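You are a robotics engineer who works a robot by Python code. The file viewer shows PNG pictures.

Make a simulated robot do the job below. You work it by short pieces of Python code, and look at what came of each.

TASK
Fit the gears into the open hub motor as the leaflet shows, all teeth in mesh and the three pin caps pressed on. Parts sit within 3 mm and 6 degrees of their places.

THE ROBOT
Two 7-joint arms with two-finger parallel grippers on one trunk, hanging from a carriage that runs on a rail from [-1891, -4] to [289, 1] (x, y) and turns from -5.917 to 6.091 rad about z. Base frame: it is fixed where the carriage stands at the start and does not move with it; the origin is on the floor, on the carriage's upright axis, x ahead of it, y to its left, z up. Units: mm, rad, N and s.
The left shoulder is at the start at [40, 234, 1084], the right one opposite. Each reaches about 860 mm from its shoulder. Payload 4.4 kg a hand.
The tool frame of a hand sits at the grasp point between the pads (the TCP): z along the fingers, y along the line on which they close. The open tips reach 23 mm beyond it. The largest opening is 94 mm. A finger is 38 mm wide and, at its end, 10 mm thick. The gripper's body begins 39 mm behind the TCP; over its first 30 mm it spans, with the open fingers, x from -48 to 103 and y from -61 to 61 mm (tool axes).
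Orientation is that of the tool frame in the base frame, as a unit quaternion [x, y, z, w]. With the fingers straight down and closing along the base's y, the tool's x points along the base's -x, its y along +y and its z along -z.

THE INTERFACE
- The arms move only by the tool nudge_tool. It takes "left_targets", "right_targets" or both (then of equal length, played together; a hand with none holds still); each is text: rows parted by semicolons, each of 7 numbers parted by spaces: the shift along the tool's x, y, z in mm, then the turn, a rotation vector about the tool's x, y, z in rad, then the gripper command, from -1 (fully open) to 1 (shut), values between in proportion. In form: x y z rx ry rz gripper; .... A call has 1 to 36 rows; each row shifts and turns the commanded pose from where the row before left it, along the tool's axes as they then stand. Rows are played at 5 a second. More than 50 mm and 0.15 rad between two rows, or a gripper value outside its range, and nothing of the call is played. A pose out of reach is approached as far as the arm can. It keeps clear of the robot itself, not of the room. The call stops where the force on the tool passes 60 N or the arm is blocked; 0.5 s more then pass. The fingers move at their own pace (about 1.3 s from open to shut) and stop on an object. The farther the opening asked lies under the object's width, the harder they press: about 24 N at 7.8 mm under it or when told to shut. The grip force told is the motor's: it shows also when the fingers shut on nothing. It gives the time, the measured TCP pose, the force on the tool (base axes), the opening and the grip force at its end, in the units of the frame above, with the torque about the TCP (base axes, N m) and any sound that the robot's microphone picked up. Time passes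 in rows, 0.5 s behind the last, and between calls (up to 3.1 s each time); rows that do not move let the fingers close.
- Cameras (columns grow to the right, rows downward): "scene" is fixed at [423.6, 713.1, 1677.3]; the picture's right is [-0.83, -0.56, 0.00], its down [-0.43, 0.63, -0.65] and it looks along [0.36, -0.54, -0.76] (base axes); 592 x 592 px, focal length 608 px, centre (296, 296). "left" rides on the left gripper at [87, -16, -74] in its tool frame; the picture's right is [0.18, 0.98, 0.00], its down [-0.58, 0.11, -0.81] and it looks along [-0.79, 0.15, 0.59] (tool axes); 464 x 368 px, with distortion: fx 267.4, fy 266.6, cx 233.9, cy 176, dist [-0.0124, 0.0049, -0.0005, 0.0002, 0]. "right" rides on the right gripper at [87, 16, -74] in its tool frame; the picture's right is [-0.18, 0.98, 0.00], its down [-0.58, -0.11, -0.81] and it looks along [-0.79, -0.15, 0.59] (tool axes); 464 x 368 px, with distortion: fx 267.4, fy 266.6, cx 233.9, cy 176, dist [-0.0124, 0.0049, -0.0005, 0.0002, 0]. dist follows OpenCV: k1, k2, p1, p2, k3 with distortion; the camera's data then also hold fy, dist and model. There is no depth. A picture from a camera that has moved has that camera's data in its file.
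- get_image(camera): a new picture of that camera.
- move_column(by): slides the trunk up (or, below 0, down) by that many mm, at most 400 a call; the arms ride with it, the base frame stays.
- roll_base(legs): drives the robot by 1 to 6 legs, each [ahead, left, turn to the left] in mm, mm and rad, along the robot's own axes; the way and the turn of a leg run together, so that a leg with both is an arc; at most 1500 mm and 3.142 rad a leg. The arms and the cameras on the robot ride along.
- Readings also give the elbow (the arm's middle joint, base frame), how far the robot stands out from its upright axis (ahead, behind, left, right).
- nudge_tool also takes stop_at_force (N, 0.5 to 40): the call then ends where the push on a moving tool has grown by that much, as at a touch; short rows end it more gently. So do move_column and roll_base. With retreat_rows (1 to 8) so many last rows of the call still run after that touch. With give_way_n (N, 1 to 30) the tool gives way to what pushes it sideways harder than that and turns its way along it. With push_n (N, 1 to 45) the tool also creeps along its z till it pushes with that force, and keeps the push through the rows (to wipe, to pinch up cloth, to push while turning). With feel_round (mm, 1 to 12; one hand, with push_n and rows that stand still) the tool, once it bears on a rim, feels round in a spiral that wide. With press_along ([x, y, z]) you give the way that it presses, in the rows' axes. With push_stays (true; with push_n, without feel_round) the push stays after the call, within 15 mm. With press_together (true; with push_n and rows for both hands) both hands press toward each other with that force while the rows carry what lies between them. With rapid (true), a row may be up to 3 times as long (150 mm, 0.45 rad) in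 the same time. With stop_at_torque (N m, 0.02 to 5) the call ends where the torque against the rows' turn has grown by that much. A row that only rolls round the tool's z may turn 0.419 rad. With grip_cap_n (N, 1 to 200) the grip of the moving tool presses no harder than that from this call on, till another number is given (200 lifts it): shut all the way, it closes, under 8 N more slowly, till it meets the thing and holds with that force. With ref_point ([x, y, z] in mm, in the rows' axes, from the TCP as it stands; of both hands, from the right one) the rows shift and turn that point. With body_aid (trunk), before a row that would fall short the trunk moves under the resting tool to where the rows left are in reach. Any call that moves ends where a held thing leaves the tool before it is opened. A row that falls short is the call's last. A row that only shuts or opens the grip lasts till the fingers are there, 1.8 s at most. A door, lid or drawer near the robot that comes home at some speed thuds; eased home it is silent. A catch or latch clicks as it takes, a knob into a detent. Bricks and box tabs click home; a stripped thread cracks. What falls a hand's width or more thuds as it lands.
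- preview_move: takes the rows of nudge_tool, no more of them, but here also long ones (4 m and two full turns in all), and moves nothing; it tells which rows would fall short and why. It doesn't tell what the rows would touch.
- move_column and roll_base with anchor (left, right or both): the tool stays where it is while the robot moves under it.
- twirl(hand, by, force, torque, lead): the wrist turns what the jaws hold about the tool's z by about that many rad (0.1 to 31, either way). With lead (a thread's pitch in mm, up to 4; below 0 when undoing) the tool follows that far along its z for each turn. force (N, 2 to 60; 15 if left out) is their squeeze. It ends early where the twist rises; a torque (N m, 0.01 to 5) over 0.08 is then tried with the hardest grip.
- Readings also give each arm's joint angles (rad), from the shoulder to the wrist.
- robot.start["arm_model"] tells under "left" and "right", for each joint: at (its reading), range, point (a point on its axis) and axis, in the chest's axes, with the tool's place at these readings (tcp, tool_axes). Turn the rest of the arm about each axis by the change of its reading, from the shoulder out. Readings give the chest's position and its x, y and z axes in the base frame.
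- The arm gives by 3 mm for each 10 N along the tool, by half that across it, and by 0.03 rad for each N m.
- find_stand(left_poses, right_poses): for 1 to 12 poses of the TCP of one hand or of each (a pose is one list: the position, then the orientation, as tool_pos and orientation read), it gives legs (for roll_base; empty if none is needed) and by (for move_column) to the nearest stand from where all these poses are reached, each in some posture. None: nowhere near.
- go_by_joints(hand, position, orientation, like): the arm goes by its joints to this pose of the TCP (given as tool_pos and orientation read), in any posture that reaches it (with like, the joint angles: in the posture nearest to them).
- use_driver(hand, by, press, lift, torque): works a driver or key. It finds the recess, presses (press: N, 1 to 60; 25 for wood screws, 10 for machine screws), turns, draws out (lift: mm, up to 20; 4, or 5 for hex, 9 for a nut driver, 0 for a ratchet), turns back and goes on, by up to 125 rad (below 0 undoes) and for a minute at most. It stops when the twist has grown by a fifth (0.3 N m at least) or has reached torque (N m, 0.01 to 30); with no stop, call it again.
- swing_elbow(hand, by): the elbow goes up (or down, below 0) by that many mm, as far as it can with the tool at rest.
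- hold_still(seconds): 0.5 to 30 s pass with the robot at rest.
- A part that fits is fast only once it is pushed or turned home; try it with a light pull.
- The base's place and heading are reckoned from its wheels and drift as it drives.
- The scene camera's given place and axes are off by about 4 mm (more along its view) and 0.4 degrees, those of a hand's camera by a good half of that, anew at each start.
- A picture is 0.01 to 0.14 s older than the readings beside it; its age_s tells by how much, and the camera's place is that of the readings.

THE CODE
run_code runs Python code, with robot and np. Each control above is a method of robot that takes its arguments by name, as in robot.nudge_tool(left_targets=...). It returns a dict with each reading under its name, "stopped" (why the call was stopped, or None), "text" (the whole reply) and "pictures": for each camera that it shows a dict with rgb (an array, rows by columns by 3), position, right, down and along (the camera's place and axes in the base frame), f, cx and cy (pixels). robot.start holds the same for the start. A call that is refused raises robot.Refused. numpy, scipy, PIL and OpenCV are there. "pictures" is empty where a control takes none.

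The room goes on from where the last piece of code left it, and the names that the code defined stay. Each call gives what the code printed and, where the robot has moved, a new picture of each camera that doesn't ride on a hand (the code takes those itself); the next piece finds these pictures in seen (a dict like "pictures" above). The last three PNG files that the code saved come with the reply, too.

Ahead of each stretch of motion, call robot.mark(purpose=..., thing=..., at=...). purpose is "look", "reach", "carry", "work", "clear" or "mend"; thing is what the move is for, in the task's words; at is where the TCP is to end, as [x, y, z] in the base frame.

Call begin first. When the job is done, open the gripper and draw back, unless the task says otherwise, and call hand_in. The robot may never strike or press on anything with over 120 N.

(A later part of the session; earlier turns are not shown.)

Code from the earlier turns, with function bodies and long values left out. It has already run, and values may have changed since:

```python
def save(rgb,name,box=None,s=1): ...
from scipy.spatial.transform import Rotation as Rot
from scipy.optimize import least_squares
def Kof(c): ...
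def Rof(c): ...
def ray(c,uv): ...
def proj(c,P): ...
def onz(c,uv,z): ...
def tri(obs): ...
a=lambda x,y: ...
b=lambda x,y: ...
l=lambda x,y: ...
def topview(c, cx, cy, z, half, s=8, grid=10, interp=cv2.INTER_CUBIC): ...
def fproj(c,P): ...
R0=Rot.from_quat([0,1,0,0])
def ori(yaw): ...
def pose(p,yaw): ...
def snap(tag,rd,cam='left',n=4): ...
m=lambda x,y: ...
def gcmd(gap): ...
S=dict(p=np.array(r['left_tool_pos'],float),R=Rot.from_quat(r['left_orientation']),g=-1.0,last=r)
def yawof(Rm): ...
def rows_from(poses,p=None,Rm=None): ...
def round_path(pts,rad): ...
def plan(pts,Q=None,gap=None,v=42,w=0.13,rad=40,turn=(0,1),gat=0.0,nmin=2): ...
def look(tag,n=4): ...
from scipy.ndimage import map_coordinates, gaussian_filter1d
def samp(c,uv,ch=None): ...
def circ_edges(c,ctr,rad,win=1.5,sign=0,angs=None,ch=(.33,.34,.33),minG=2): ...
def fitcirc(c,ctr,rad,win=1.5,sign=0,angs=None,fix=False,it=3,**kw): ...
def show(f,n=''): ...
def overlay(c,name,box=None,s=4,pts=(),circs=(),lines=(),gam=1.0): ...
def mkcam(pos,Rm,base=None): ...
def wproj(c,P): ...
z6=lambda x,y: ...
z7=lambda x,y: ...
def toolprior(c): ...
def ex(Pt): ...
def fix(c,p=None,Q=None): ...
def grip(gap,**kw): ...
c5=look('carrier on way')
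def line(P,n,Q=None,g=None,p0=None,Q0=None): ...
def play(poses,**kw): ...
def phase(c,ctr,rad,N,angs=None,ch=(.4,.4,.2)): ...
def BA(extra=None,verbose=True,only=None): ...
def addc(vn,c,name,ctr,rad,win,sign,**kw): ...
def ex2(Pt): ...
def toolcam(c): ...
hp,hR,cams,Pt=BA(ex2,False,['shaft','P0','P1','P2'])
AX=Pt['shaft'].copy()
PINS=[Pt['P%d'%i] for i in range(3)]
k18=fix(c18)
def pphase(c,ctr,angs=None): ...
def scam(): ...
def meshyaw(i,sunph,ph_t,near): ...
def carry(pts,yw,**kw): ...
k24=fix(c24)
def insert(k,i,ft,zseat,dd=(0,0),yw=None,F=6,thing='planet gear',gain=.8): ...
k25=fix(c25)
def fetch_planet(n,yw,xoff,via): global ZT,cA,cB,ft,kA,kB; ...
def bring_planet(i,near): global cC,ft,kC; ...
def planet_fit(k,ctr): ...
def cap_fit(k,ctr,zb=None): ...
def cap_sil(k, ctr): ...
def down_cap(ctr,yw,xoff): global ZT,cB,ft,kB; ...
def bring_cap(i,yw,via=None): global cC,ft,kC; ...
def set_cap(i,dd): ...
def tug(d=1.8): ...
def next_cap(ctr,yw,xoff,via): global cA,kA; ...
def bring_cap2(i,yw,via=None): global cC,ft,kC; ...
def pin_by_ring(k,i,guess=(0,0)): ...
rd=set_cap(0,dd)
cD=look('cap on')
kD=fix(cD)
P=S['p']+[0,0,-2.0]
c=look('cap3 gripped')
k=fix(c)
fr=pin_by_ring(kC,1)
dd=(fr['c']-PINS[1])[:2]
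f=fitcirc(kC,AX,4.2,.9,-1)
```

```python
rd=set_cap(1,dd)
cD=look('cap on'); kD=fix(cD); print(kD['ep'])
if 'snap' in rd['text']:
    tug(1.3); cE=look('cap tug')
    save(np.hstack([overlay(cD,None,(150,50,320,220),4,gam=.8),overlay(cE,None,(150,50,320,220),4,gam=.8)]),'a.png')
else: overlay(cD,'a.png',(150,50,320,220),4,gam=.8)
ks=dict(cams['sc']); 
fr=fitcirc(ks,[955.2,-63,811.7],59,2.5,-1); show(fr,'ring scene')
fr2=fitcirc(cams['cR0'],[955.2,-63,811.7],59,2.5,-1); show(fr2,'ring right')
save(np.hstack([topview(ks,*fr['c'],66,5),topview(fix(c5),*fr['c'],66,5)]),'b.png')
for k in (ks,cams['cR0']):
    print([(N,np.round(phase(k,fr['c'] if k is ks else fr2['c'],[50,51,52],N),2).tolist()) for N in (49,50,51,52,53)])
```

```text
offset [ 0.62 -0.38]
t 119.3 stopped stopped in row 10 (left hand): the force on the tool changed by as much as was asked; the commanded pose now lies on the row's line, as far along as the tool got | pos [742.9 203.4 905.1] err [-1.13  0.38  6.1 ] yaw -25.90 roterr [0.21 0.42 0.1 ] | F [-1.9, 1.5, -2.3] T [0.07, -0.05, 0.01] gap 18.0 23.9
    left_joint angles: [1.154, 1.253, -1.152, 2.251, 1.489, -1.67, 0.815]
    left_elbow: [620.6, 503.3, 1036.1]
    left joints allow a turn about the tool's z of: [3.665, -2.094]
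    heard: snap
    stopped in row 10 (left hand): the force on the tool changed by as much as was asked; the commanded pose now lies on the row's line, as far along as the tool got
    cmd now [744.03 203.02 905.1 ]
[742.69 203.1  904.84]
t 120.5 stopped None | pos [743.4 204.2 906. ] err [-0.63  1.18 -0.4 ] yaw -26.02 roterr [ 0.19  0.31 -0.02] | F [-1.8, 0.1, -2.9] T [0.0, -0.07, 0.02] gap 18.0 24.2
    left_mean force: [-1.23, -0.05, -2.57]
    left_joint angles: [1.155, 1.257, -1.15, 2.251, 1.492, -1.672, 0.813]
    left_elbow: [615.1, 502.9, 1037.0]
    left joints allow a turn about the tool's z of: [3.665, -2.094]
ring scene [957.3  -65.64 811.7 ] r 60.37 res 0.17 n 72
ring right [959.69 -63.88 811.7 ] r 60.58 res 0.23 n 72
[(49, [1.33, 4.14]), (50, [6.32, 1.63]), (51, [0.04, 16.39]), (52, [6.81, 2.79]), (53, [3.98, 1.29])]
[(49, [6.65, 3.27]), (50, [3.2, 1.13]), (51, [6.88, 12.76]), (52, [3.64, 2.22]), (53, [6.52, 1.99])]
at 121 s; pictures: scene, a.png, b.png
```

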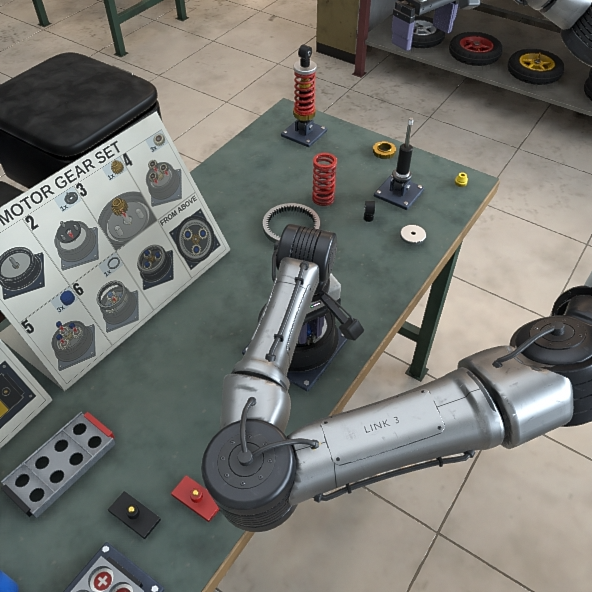

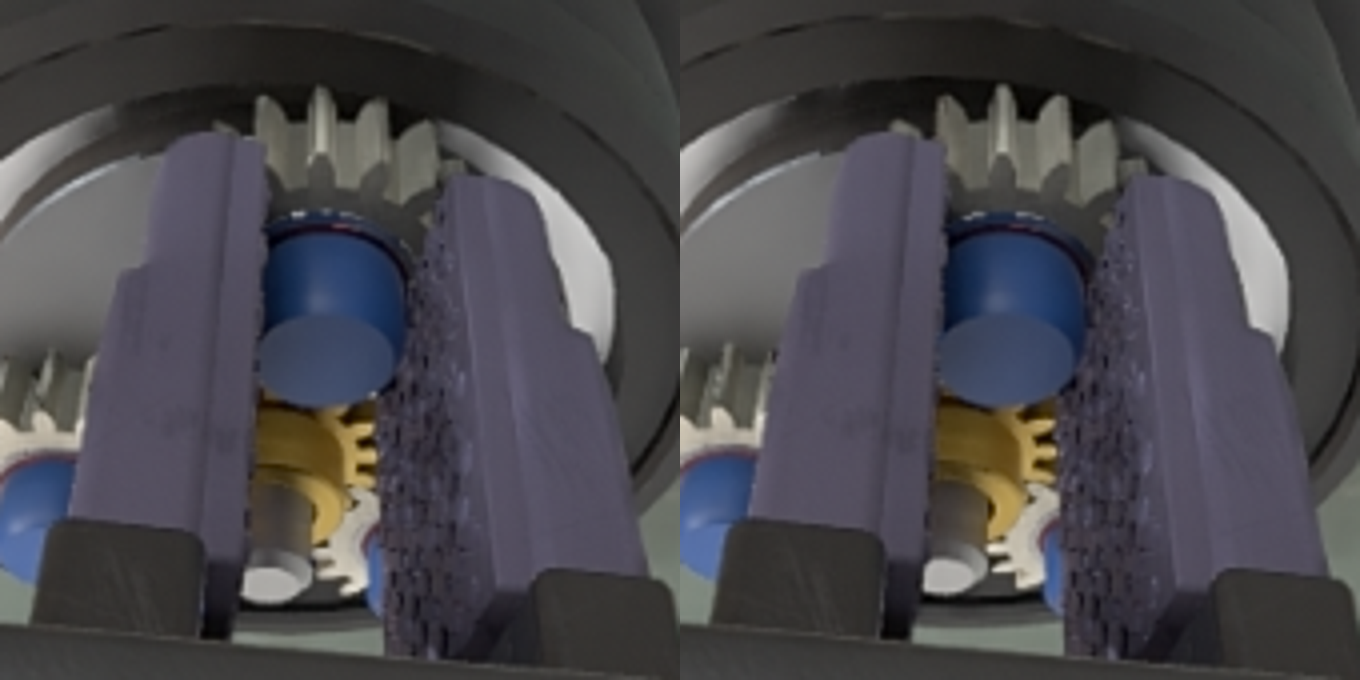

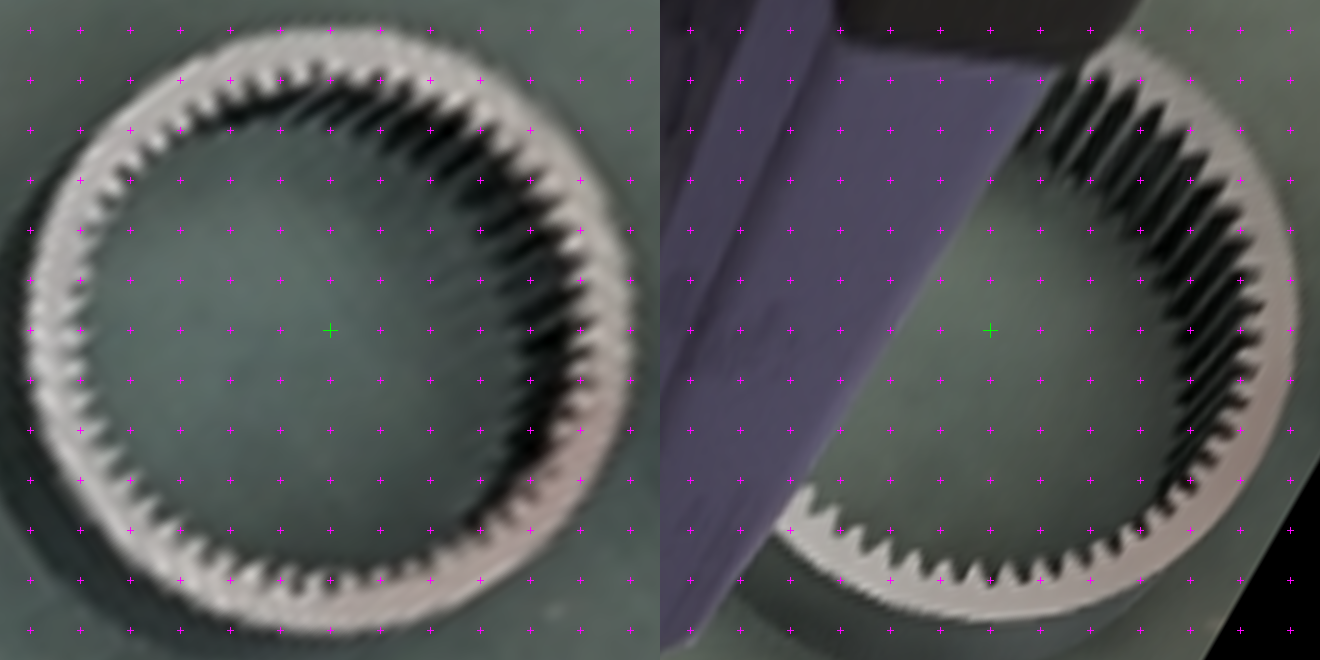

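```python
sp_,_=tri([(cams['sc'],(325,160)),(cams['cR0'],(232.5,164))]); print('spring top',sp_,_)
RC=np.array([955.5,-63.5]); yw=-68.9
xy=RC-53.5*ori(yw).apply([0,1,0])[:2]; print(xy,'spring in tool axes',ori(yw).inv().apply(sp_-[*xy,827]))
robot.mark(purpose='work',thing='pin cap',at=[*S['p'][:2],904])
play(line([*S['p'][:2],904.0],3))
robot.mark(purpose='clear',thing='pin cap',at=[*S['p'][:2],945])
grip(25)
pl=plan([[*S['p'][:2],965],[*(xy+[-16,28]),945],[*xy,868]],yw,gap=28,v=40,rad=28,turn=(.15,.95),gat=.2)
print(robot.preview_move(left_targets=rows_from(pl))['text'])
robot.mark(purpose='reach',thing='ring gear',at=[*xy,868])
play(pl)
cA=look('over ring'); kA=fix(cA); print(kA['ep']-S['p'])
overlay(kA,'a.png',(164,0,464,220),4.3,circs=[([*RC,812],60)],gam=.8)
ks=scam(); overlay(ks,'b.png',(245,275,350,375),9)
```

```text
spring top [ 949.15 -178.51  903.09] [array([0.18, 0.67]), array([-0.15,  0.66])]
[905.59 -82.76] spring in tool axes [-105.01    6.18  -76.09]
t 121.2 stopped None | pos [744.  204.2 904.9] err [-0.03  1.18  0.9 ] yaw -25.88 roterr [0.08 0.33 0.12] | F [-4.8, 0.9, 1.4] T [0.05, 0.02, 0.04] gap 18.0 24.1
    left_joint angles: [1.154, 1.255, -1.152, 2.25, 1.491, -1.67, 0.812]
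    left_elbow: [614.8, 505.4, 1036.4]
    left joints allow a turn about the tool's z of: [3.665, -2.094]
t 122.6 stopped None | pos [743.4 204.3 904. ] err [-0.63  1.28  0.  ] yaw -25.88 roterr [0.08 0.33 0.12] | F [0.2, 0.0, -0.3] T [-0.02, -0.02, -0.01] gap 25.0 0.1
    left_mean force: [-1.13, -0.08, 0.21]
    left_joint angles: [1.154, 1.257, -1.15, 2.25, 1.491, -1.67, 0.812]
    left_elbow: [616.6, 504.7, 1037.2]
    left joints allow a turn about the tool's z of: [3.665, -2.094]
every row is in reach
t 125.6 stopped None | pos [905.9 -81.7 866.4] err [ 0.31  1.06 -1.6 ] yaw -68.65 roterr [-0.12  0.22  0.25] | F [0.9, -0.5, -0.1] T [0.02, 0.02, -0.04] gap 28.1 0.0
    left_joint angles: [1.353, 0.363, -1.354, 1.265, 1.339, -1.637, -0.024]
    left_elbow: [752.7, 207.8, 1013.5]
    left joints allow a turn about the tool's z of: [2.967, -3.142]
[ 0.49  1.01 -1.55]
at 126 s; pictures: scene, a.png, b.png
```

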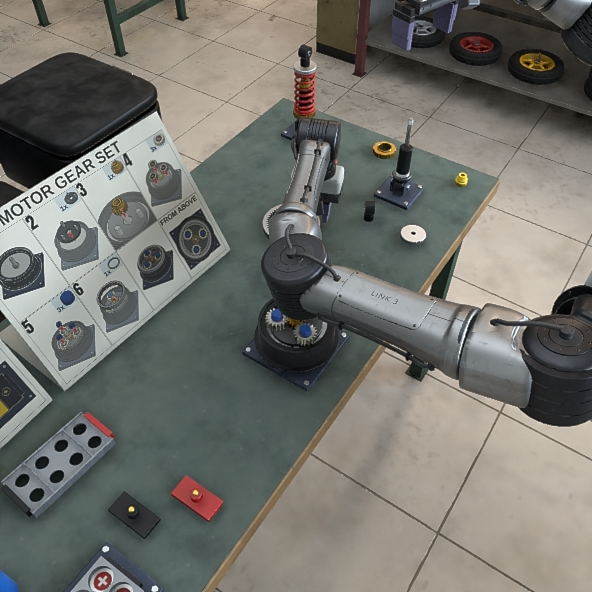

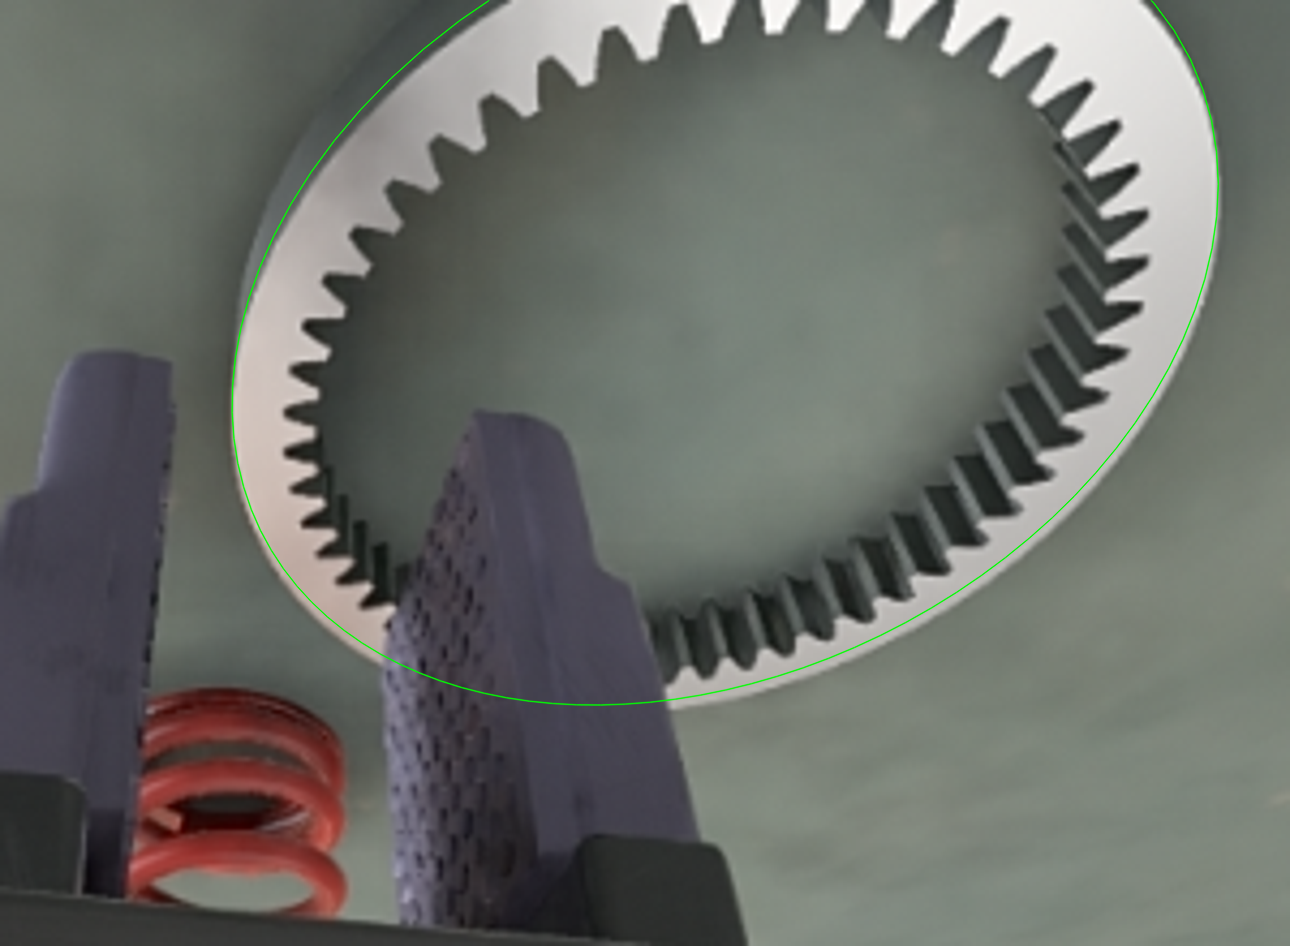

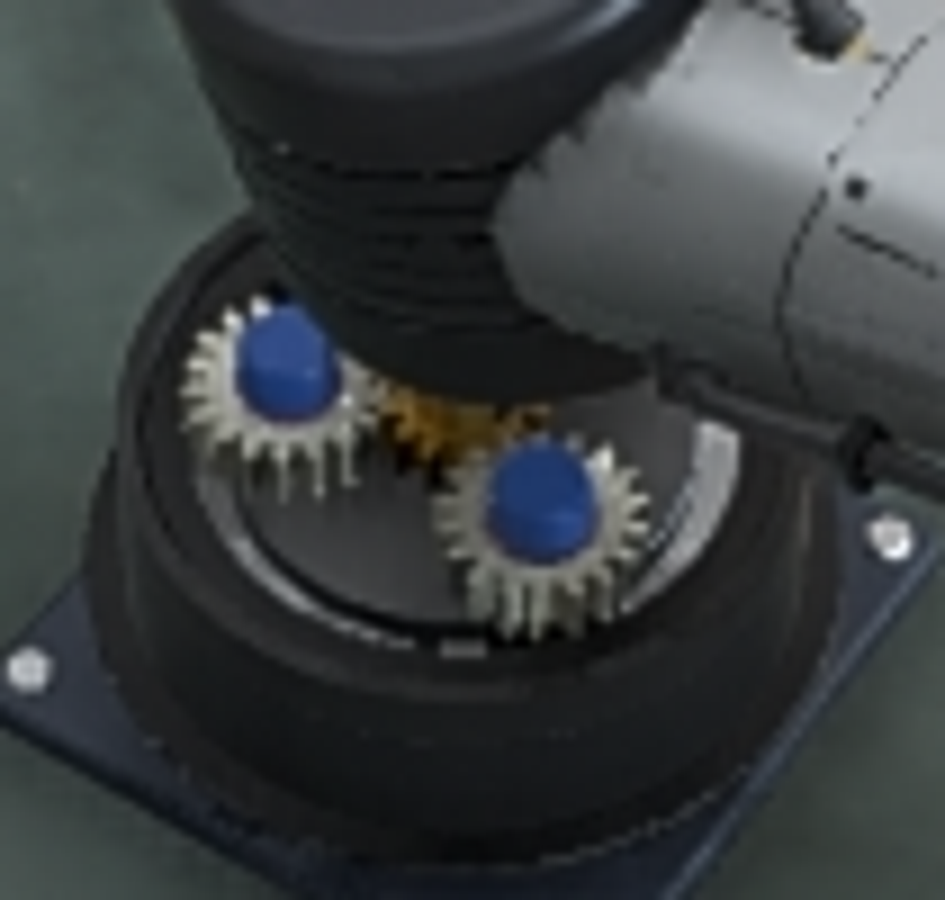

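```python
PR=360/51
def ring_model(prm):
    ro,rt,rr,wt,wr=prm   # outer, tip, root radius; half tooth width at tip and root (mm)
    P=[];N=[]
    for t in np.radians(np.arange(0,360,3)): P.append([ro*np.cos(t),ro*np.sin(t)]); N.append([np.cos(t),np.sin(t)])
    for j in range(51):
        t=np.radians(j*PR); u=np.array([np.cos(t),np.sin(t)]); v=np.array([-u[1],u[0]])
        P.append(rt*u); N.append(-u)
        for s in (-1,1):
            n=s*v*(rr-rt)-u*(wr-wt); n/=np.linalg.norm(n)
            for q in (.3,.6): P.append((rt+q*(rr-rt))*u+s*v*(wt+q*(wr-wt))); N.append(n)
    return np.c_[np.array(P),np.zeros(len(P))],np.c_[np.array(N),np.zeros(len(N))]
def ring_fit(k,ctr,rot,prm,mode='flat',wins=(1.6,1.2,.8,.8),mask=None):
    ctr=np.array(ctr,float); prm=np.array(prm,float); kk=mkcam(k['position'],Rot.from_matrix(Rof(k)),k); H,W=np.shape(k['rgb'])[:2]
    for win in wins:
        P,N=ring_model(prm); ss=np.linspace(-win,win,41)
        X=ctr+(P[:,None]+N[:,None]*ss[None,:,None])@rot.as_matrix().T; uv=wproj(kk,X)
        rgb=samp(k,uv); G=-gaussian_filter1d(rgb.mean(-1),2,axis=1,order=1)/(ss[1]-ss[0]); j=G.argmax(1); i=np.arange(len(P)); q=uv[i,j]
        purple=((rgb[...,2]-rgb[...,1])>.11*rgb[...,1]+2).any(1)
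        ok=(j>2)&(j<38)&(G[i,j]>10)&(q[:,0]>3)&(q[:,1]>3)&(q[:,0]<W-3)&(q[:,1]<205+(q[:,0]-60)*.05)&~purple
        if mask is not None: ok&=mask(q)
        def un(x):
            if mode=='flat': return ctr+[x[0],x[1],0],Rot.from_rotvec([0,0,x[2]/50])*rot,prm+[x[3],x[4],0,x[5],x[6]]
            return ctr+x[:3],Rot.from_rotvec(x[3:6]/50)*rot,prm+np.array([1,-1,0,1,1])*x[6]
        def F(x):
            c_,r_,p_=un(x); P,N=ring_model(p_); P=P[ok];N=N[ok]; T=np.cross(N,[0,0,1])
            a_=wproj(kk,c_+r_.apply(P)); t=wproj(kk,c_+r_.apply(P+.1*T))-a_; t/=np.linalg.norm(t,axis=1)[:,None]
            d=q[ok]-a_; return d[:,0]*t[:,1]-d[:,1]*t[:,0]
        s=least_squares(F,np.zeros(7),loss='cauchy',f_scale=.25); ctr,rot,prm=un(s.x)
    return dict(c=ctr,R=rot,prm=prm,uv=q[ok],res=float(np.median(abs(s.fun))),n=int(ok.sum()))
def rshow(f,n=''): print(n,f['c'],'zyx',f['R'].as_euler('zyx',degrees=True),f['prm'],'res %.2f n %d'%(f['res'],f['n']))
for z in (811.7,813.7):
    f=fitcirc(kA,[*RC,z],60,2.5,-1); ph=phase(kA,f['c'],[50,51,52],51,np.arange(130,240,.5))[0]
    rf=ring_fit(kA,f['c'],Rot.from_euler('z',ph,degrees=True),[f['r'],49.3,53.7,.6,2.3]); rshow(rf)
    az=np.degrees(np.arctan2(*(kA['position']-rf['c'])[[1,0]]))
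    uv=circ_edges(kA,[*rf['c'][:2],799.7],rf['prm'][0],2.5,0,np.arange(az-60,az+60,1),minG=1)
    print('  bottom edge radius',np.median(np.linalg.norm(onz(kA,uv,799.7)[:,:2]-rf['c'][:2],axis=1)),len(uv))
    k5=fix(c5); r5=ring_fit(k5,rf['c'],rf['R'],rf['prm'],wins=(2,1.6,1.2,1)); rshow(r5,'  c5')
    uv=circ_edges(k5,[*r5['c'][:2],799.7],r5['prm'][0],3,0,np.arange(140,190,1),minG=1)
    print('  bottom edge radius',np.median(np.linalg.norm(onz(k5,uv,799.7)[:,:2]-r5['c'][:2],axis=1)),len(uv))
overlay(k5,'b.png',(0,90,110,180),9,circs=[([*r5['c'][:2],799.7],r5['prm'][0]),(r5['c'],r5['prm'][0])])
overlay(kA,'a.png',(164,0,464,220),4.3,pts=[rf['uv']],circs=[([*rf['c'][:2],799.7],rf['prm'][0]),([*rf['c'][:2],799.7],rf['prm'][1])],gam=.8)
```

```text
[957.19 -64.9  811.7 ] zyx [ 6.91  0.   -0.  ] [60.82 49.72 53.7   0.71  2.31] res 0.10 n 291
  bottom edge radius 61.23380790408661 43
  c5 [960.19 -66.06 811.7 ] zyx [ 6.89  0.   -0.  ] [60.96 49.88 53.7   0.8   2.34] res 0.09 n 218
  bottom edge radius 63.15959542485654 48
 [955.67 -63.99 813.7 ] zyx [ 6.9  0.  -0. ] [59.86 48.93 53.7   0.68  2.64] res 0.10 n 289
  bottom edge radius 59.77454992256212 43
  c5 [957.86 -64.48 813.7 ] zyx [ 6.89  0.   -0.  ] [60.42 49.42 53.7   0.79  2.51] res 0.09 n 218
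  bottom edge radius 60.51834777369489 50
at 126 s; pictures: b.png, a.png
```

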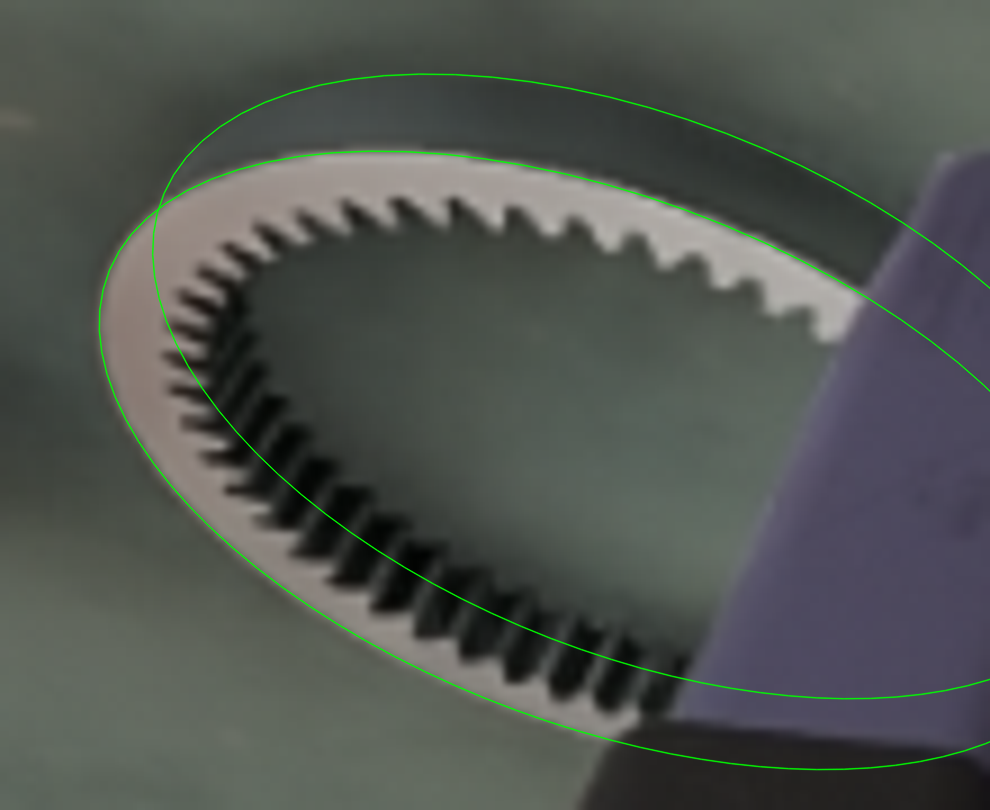

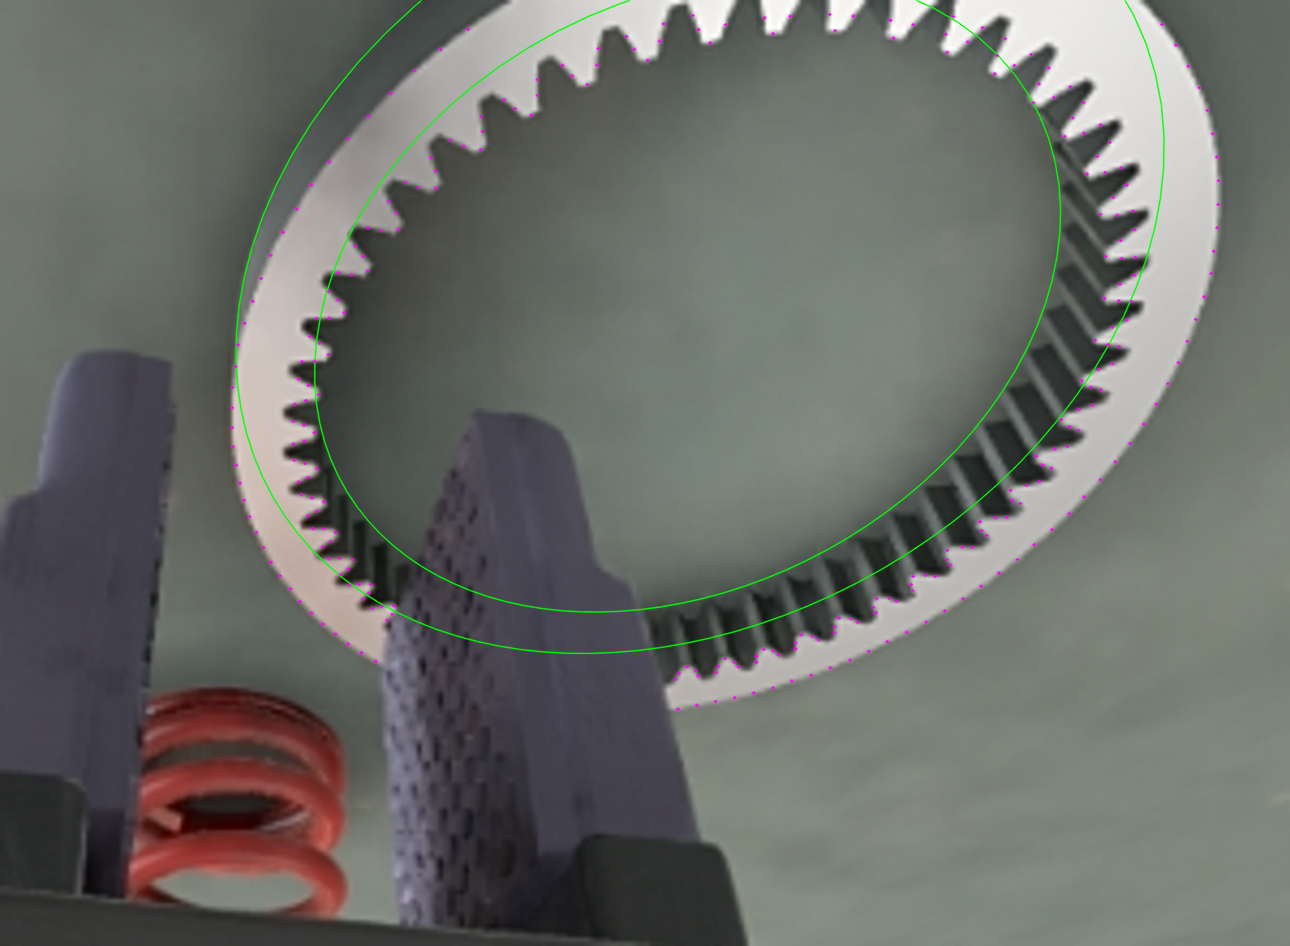

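```python
def axisfit(k,z,rad,win,sign,angs,ctr=None,**kw):
    ctr=AX[:2] if ctr is None else ctr
    for it in range(3):
        uv=circ_edges(k,[*ctr,z],rad,win,sign,angs,**kw)
        s=least_squares(lambda x:np.linalg.norm(onz(k,uv,x[0])[:,:2]-ctr,axis=1)-x[1],[z,rad],loss='cauchy',f_scale=.2); z,rad=s.x
    return np.round([z,rad,np.median(abs(s.fun)),len(uv)],2)
for nm,k in (('c18',k18),('c24',k24),('c25',k25),('cC',kC)):
    az=np.degrees(np.arctan2(*(k['position']-AX)[[1,0]])); ctr=fitcirc(k,AX,4.2,.9,-1)['c'][:2]
    print(nm,ctr,'ledge',axisfit(k,866,50,2,-1,np.r_[np.arange(az-70,az-25,1),np.arange(az+25,az+70,1)],ctr),'rim',axisfit(k,871.3,66,1.5,1,np.arange(az+70,az+290,1),ctr,ch=(-.3,1,-.3)))
# unrolled view of the far wall
k=k18; az=np.degrees(np.arctan2(*(k['position']-AX)[[1,0]]))
overlay(k24,'a.png',(100,0,360,200),5,circs=[([*AX[:2],865.5],50),([*AX[:2],865.5],60.4),([*AX[:2],871.3],61.5)],gam=.55)
overlay(k24,'b.png',(100,0,360,200),5,gam=.55)
```

```text
c18 [773.45 186.22] ledge [863.4   50.91   0.19  86.  ] rim [871.85  65.53   0.2  166.  ]
c24 [774.06 186.55] ledge [866.39  51.62   0.09  90.  ] rim [871.68  65.91   0.15 145.  ]
c25 [774.61 186.33] ledge [866.54  51.44   0.37  83.  ] rim [872.19  65.5    0.85 100.  ]
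cC [774.61 185.88] ledge [866.04  51.59   0.19  90.  ] rim [871.58  66.37   0.3  145.  ]
at 126 s; pictures: a.png, b.png
```

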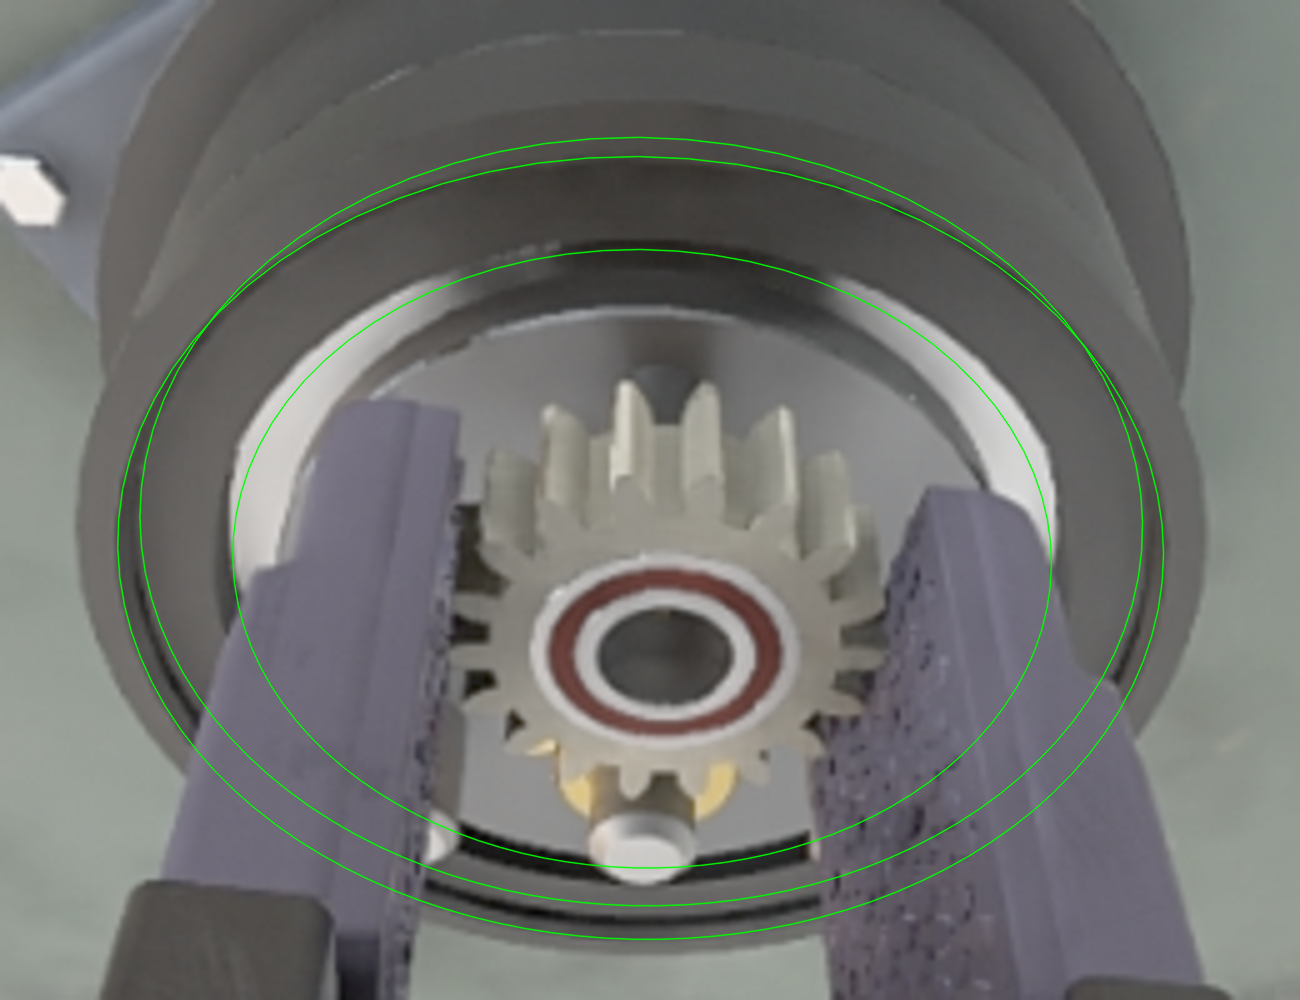

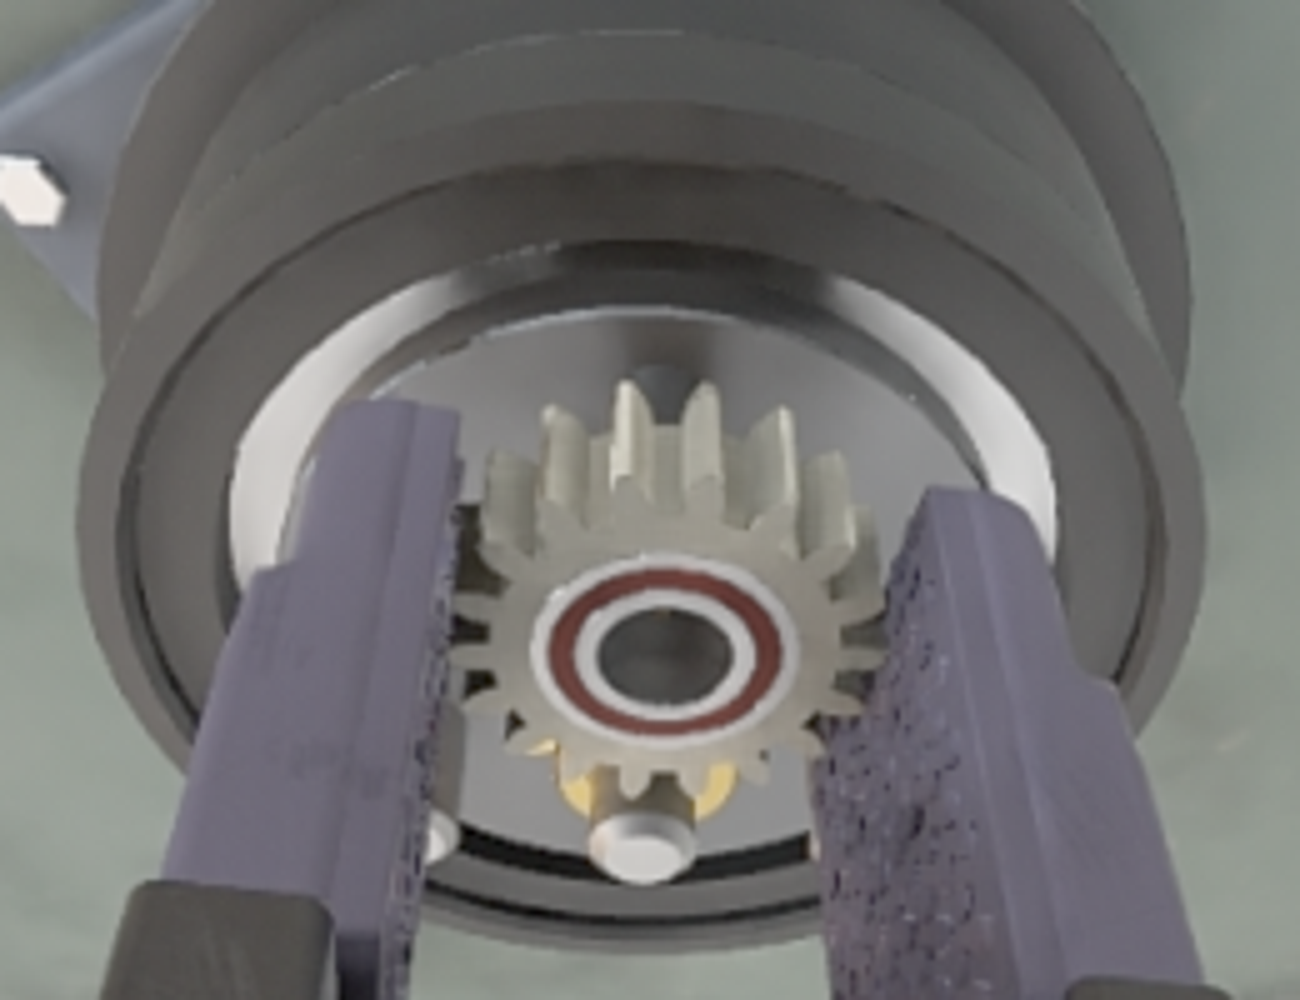

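```python
PRM=np.array([60,49.05,53.8,.68,2.64])
yw=-68.98; RC=np.array([955.9,-64.1])
S['p']+=[.2,.8,-1.0]
xy=RC-53.4*ori(yw).apply([0,1,0])[:2]
robot.mark(purpose='reach',thing='ring gear',at=[*xy,827.7])
p1_=np.r_[xy,838]
play(line(p1_,6,yw,g=gcmd(24))+line([*xy,827.9],4,p0=p1_,Q0=ori(yw),g=gcmd(24)),stop_at_force=5)
cB=look('at ring'); kB=fix(cB); print(kB['ep'])
rb=ring_fit(kB,[*RC,813.7],Rot.from_euler('z',6.9,degrees=True),PRM,'6',wins=(2,1.6,1.2,.8,.8)); rshow(rb)
def in_tool(k,f):
    Q=(k['eR']*R0.inv()).inv(); return Q.apply(f['c']-k['ep']),Q*f['R']
ct,rt=in_tool(kB,rb); print(ct,rt.as_euler('zyx',degrees=True),'gap off',(rt.as_euler('zyx',degrees=True)[0]+PR/2+90+PR/2)%PR-PR/2)
overlay(kB,'a.png',(164,0,464,240),4.3,pts=[rb['uv']],gam=.8)
```

```text
t 128.1 stopped None | pos [908.  -82.1 829.2] err [1.95 1.15 1.3 ] yaw -68.56 roterr [ 0.22 -0.29  0.42] | F [-0.5, 0.0, 0.7] T [-0.02, 0.03, 0.0] gap 24.1 0.0
    left_joint angles: [1.3, 0.351, -1.374, 1.237, 1.293, -1.585, -0.037]
    left_elbow: [747.6, 205.1, 997.8]
    left joints allow a turn about the tool's z of: [2.967, -3.142]
[908.1  -82.06 829.32]
 [957.25 -63.67 814.2 ] zyx [ 6.91 -0.01 -0.14] [59.99 49.06 53.8   0.67  2.63] res 0.09 n 274
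[  0.87  52.38 -15.42] [75.48 -0.24 -0.37] gap off -0.4045637136415774
at 128 s; pictures: scene, a.png
```

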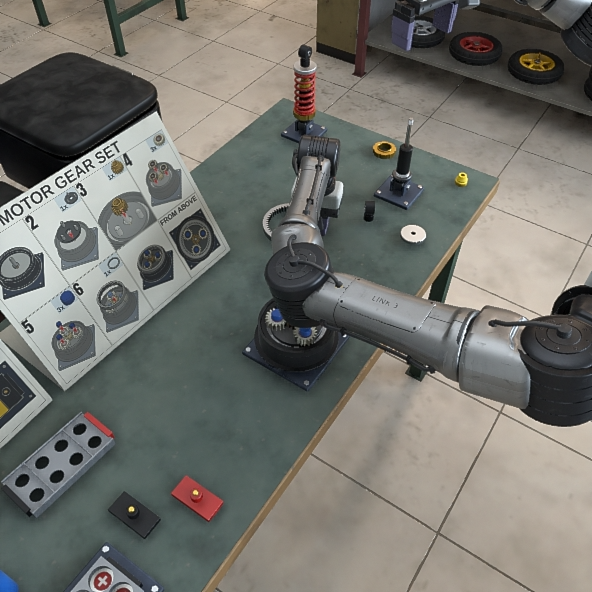

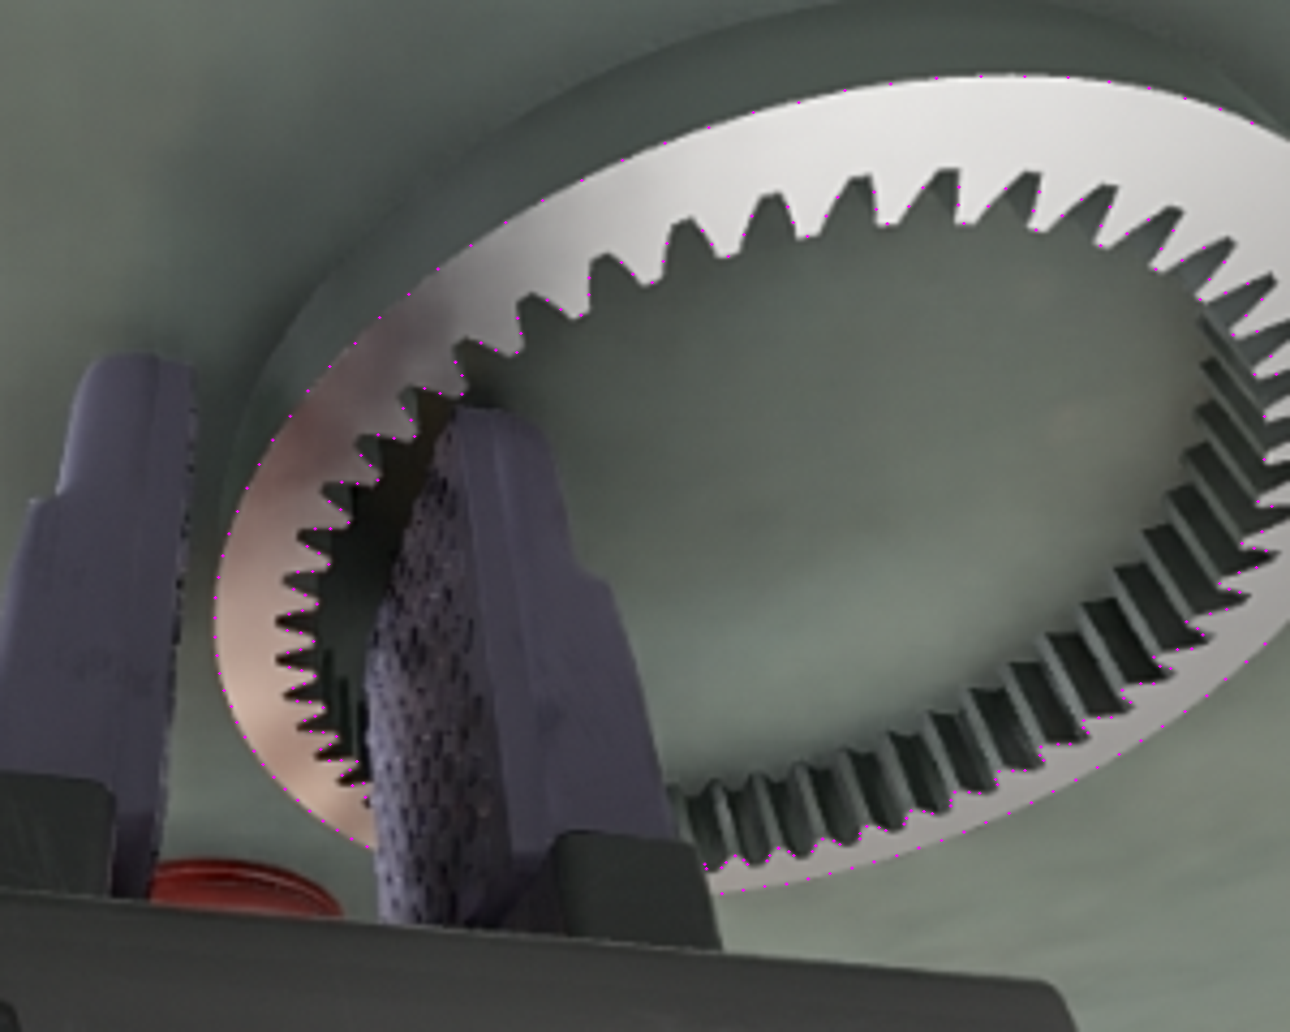

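```python
S['p']+=[.8,.3,1.0]
P=S['p']+Rot.from_euler('z',yw,degrees=True).apply([.5,-.9,-1.7])
robot.mark(purpose='reach',thing='ring gear',at=list(P))
play(line(P,1)+line(P,1,p0=P)+line(P,1,p0=P,g=1.0))
cG=look('ring gripped'); tg=ring_fit(toolcam(cG),ct+[-.5,.9,1.6],rt,PRM,'6',wins=(2,1.6,1.2,.8,.8)); rshow(tg); print(fix(cG)['ep'])
assert S['last']['left_finger_force']>20 and tg['c'][2]>-14.8
robot.mark(purpose='carry',thing='ring gear',at=list(S['p']+[0,0,20]))
play(plan([S['p']+[0,0,20]],v=5))
cH=look('ring lifted'); th=ring_fit(toolcam(cH),tg['c'],tg['R'],PRM,'6',wins=(2.5,2,1.6,1.2,.8,.8)); rshow(th)
save(np.hstack([overlay(cG,None,(164,0,464,240),2.6,pts=[tg['uv']],gam=.8),overlay(cH,None,(164,0,464,240),2.6,pts=[th['uv']],gam=.8)]),'a.png')
```

```text
t 129.2 stopped None | pos [906.5 -83.8 826.9] err [ 0.31 -0.06 -0.3 ] yaw -68.56 roterr [-0.03  0.16  0.42] | F [0.0, 0.0, -1.0] T [0.04, 0.0, -0.02] gap 13.1 23.9
    left_mean force: [0.38, 0.33, 0.19]
    left_joint angles: [1.297, 0.351, -1.372, 1.234, 1.299, -1.581, -0.04]
    left_elbow: [749.7, 202.2, 995.5]
    left joints allow a turn about the tool's z of: [2.967, -3.142]
 [  0.36  53.33 -12.88] zyx [75.67 -0.16  0.13] [59.99 49.06 53.8   0.67  2.63] res 0.10 n 224
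[906.41 -83.93 826.48]
t 131.1 stopped None | pos [904.7 -83.7 847.4] err [-1.49  0.04  0.2 ] yaw -68.56 roterr [0.1  0.35 0.42] | F [0.2, 0.7, -3.1] T [-0.05, 0.13, -0.01] gap 13.0 23.9
    left_joint angles: [1.323, 0.353, -1.354, 1.244, 1.314, -1.618, -0.035]
    left_elbow: [752.3, 202.4, 1001.3]
    left joints allow a turn about the tool's z of: [2.967, -3.316]
 [  0.31  53.38 -13.5 ] zyx [75.72 -0.15 -0.58] [59.98 49.07 53.8   0.66  2.62] res 0.10 n 218
at 131 s; pictures: scene, a.png
```

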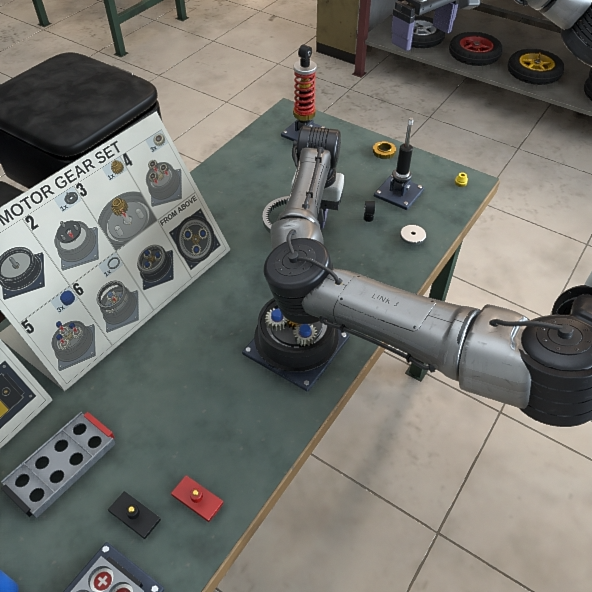

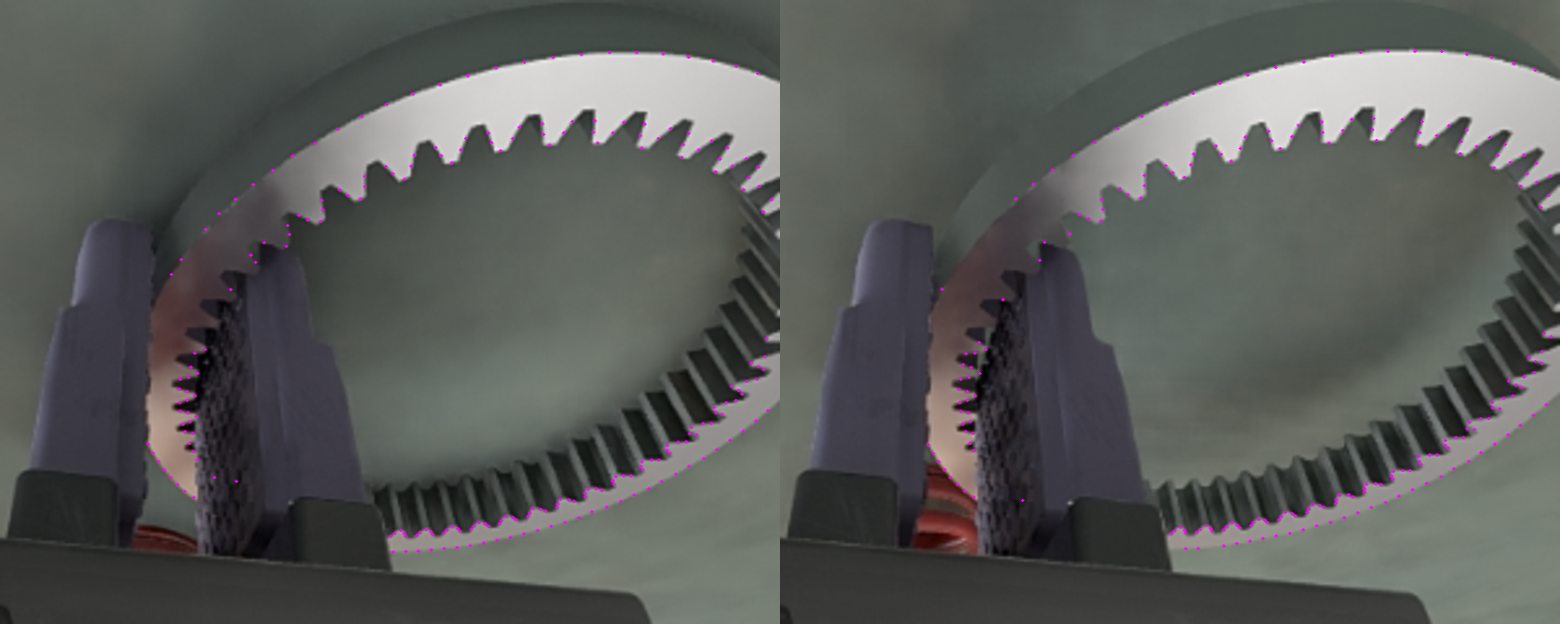

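```python
def ring_pose(th,ctr,ang):
    # tool pose that puts the held ring level, its top centre at ctr, its reference tooth at world angle ang
    W=Rot.from_euler('z',ang,degrees=True)*th['R'].inv()
    return np.array(ctr,float)-W.apply(th['c']),W*R0
ANG=75.72-58.3
P,Q=ring_pose(th,[*AX[:2],905],ANG); print(P,yawof(Q))
robot.mark(purpose='carry',thing='ring gear',at=list(P))
play(plan([[895,-70,905],[800,70,955],[*P[:2],955],P],Q,v=26,rad=36,turn=(.1,.85)))
cC=look('ring over motor'); kC=fix(cC); print(kC['ep']-S['p'],np.degrees((kC['eR']*S['R'].inv()).as_rotvec()))
th=ring_fit(toolcam(cC),th['c'],th['R'],PRM,'6',wins=(1.2,1.0,.8,.8)); rshow(th)
overlay(kC,'a.png',(164,0,464,240),4.3,circs=[(AX,4.2)]+[(p+[0,0,3],8.1) for p in PINS],gam=.8)
```

```text
[728.49 158.37 917.96] -58.30604907111536
t 134.9 stopped None | pos [726.7 158.9 918.5] err [-1.79  0.53  0.54] yaw -58.41 roterr [-0.08  0.09 -0.1 ] | F [-0.6, -0.1, -3.4] T [-0.07, 0.14, -0.04] gap 13.0 23.6
    left_joint angles: [1.255, 1.14, -1.216, 2.299, 1.51, -1.709, 0.412]
    left_elbow: [650.0, 475.1, 1038.3]
    left joints allow a turn about the tool's z of: [3.316, -2.443]
[-1.56  0.13  0.21] [-0.12  0.13 -0.13]
 [  0.39  53.47 -13.63] zyx [75.7  -0.19 -0.69] [59.99 49.06 53.8   0.67  2.63] res 0.11 n 202
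at 135 s; pictures: scene, a.png
```

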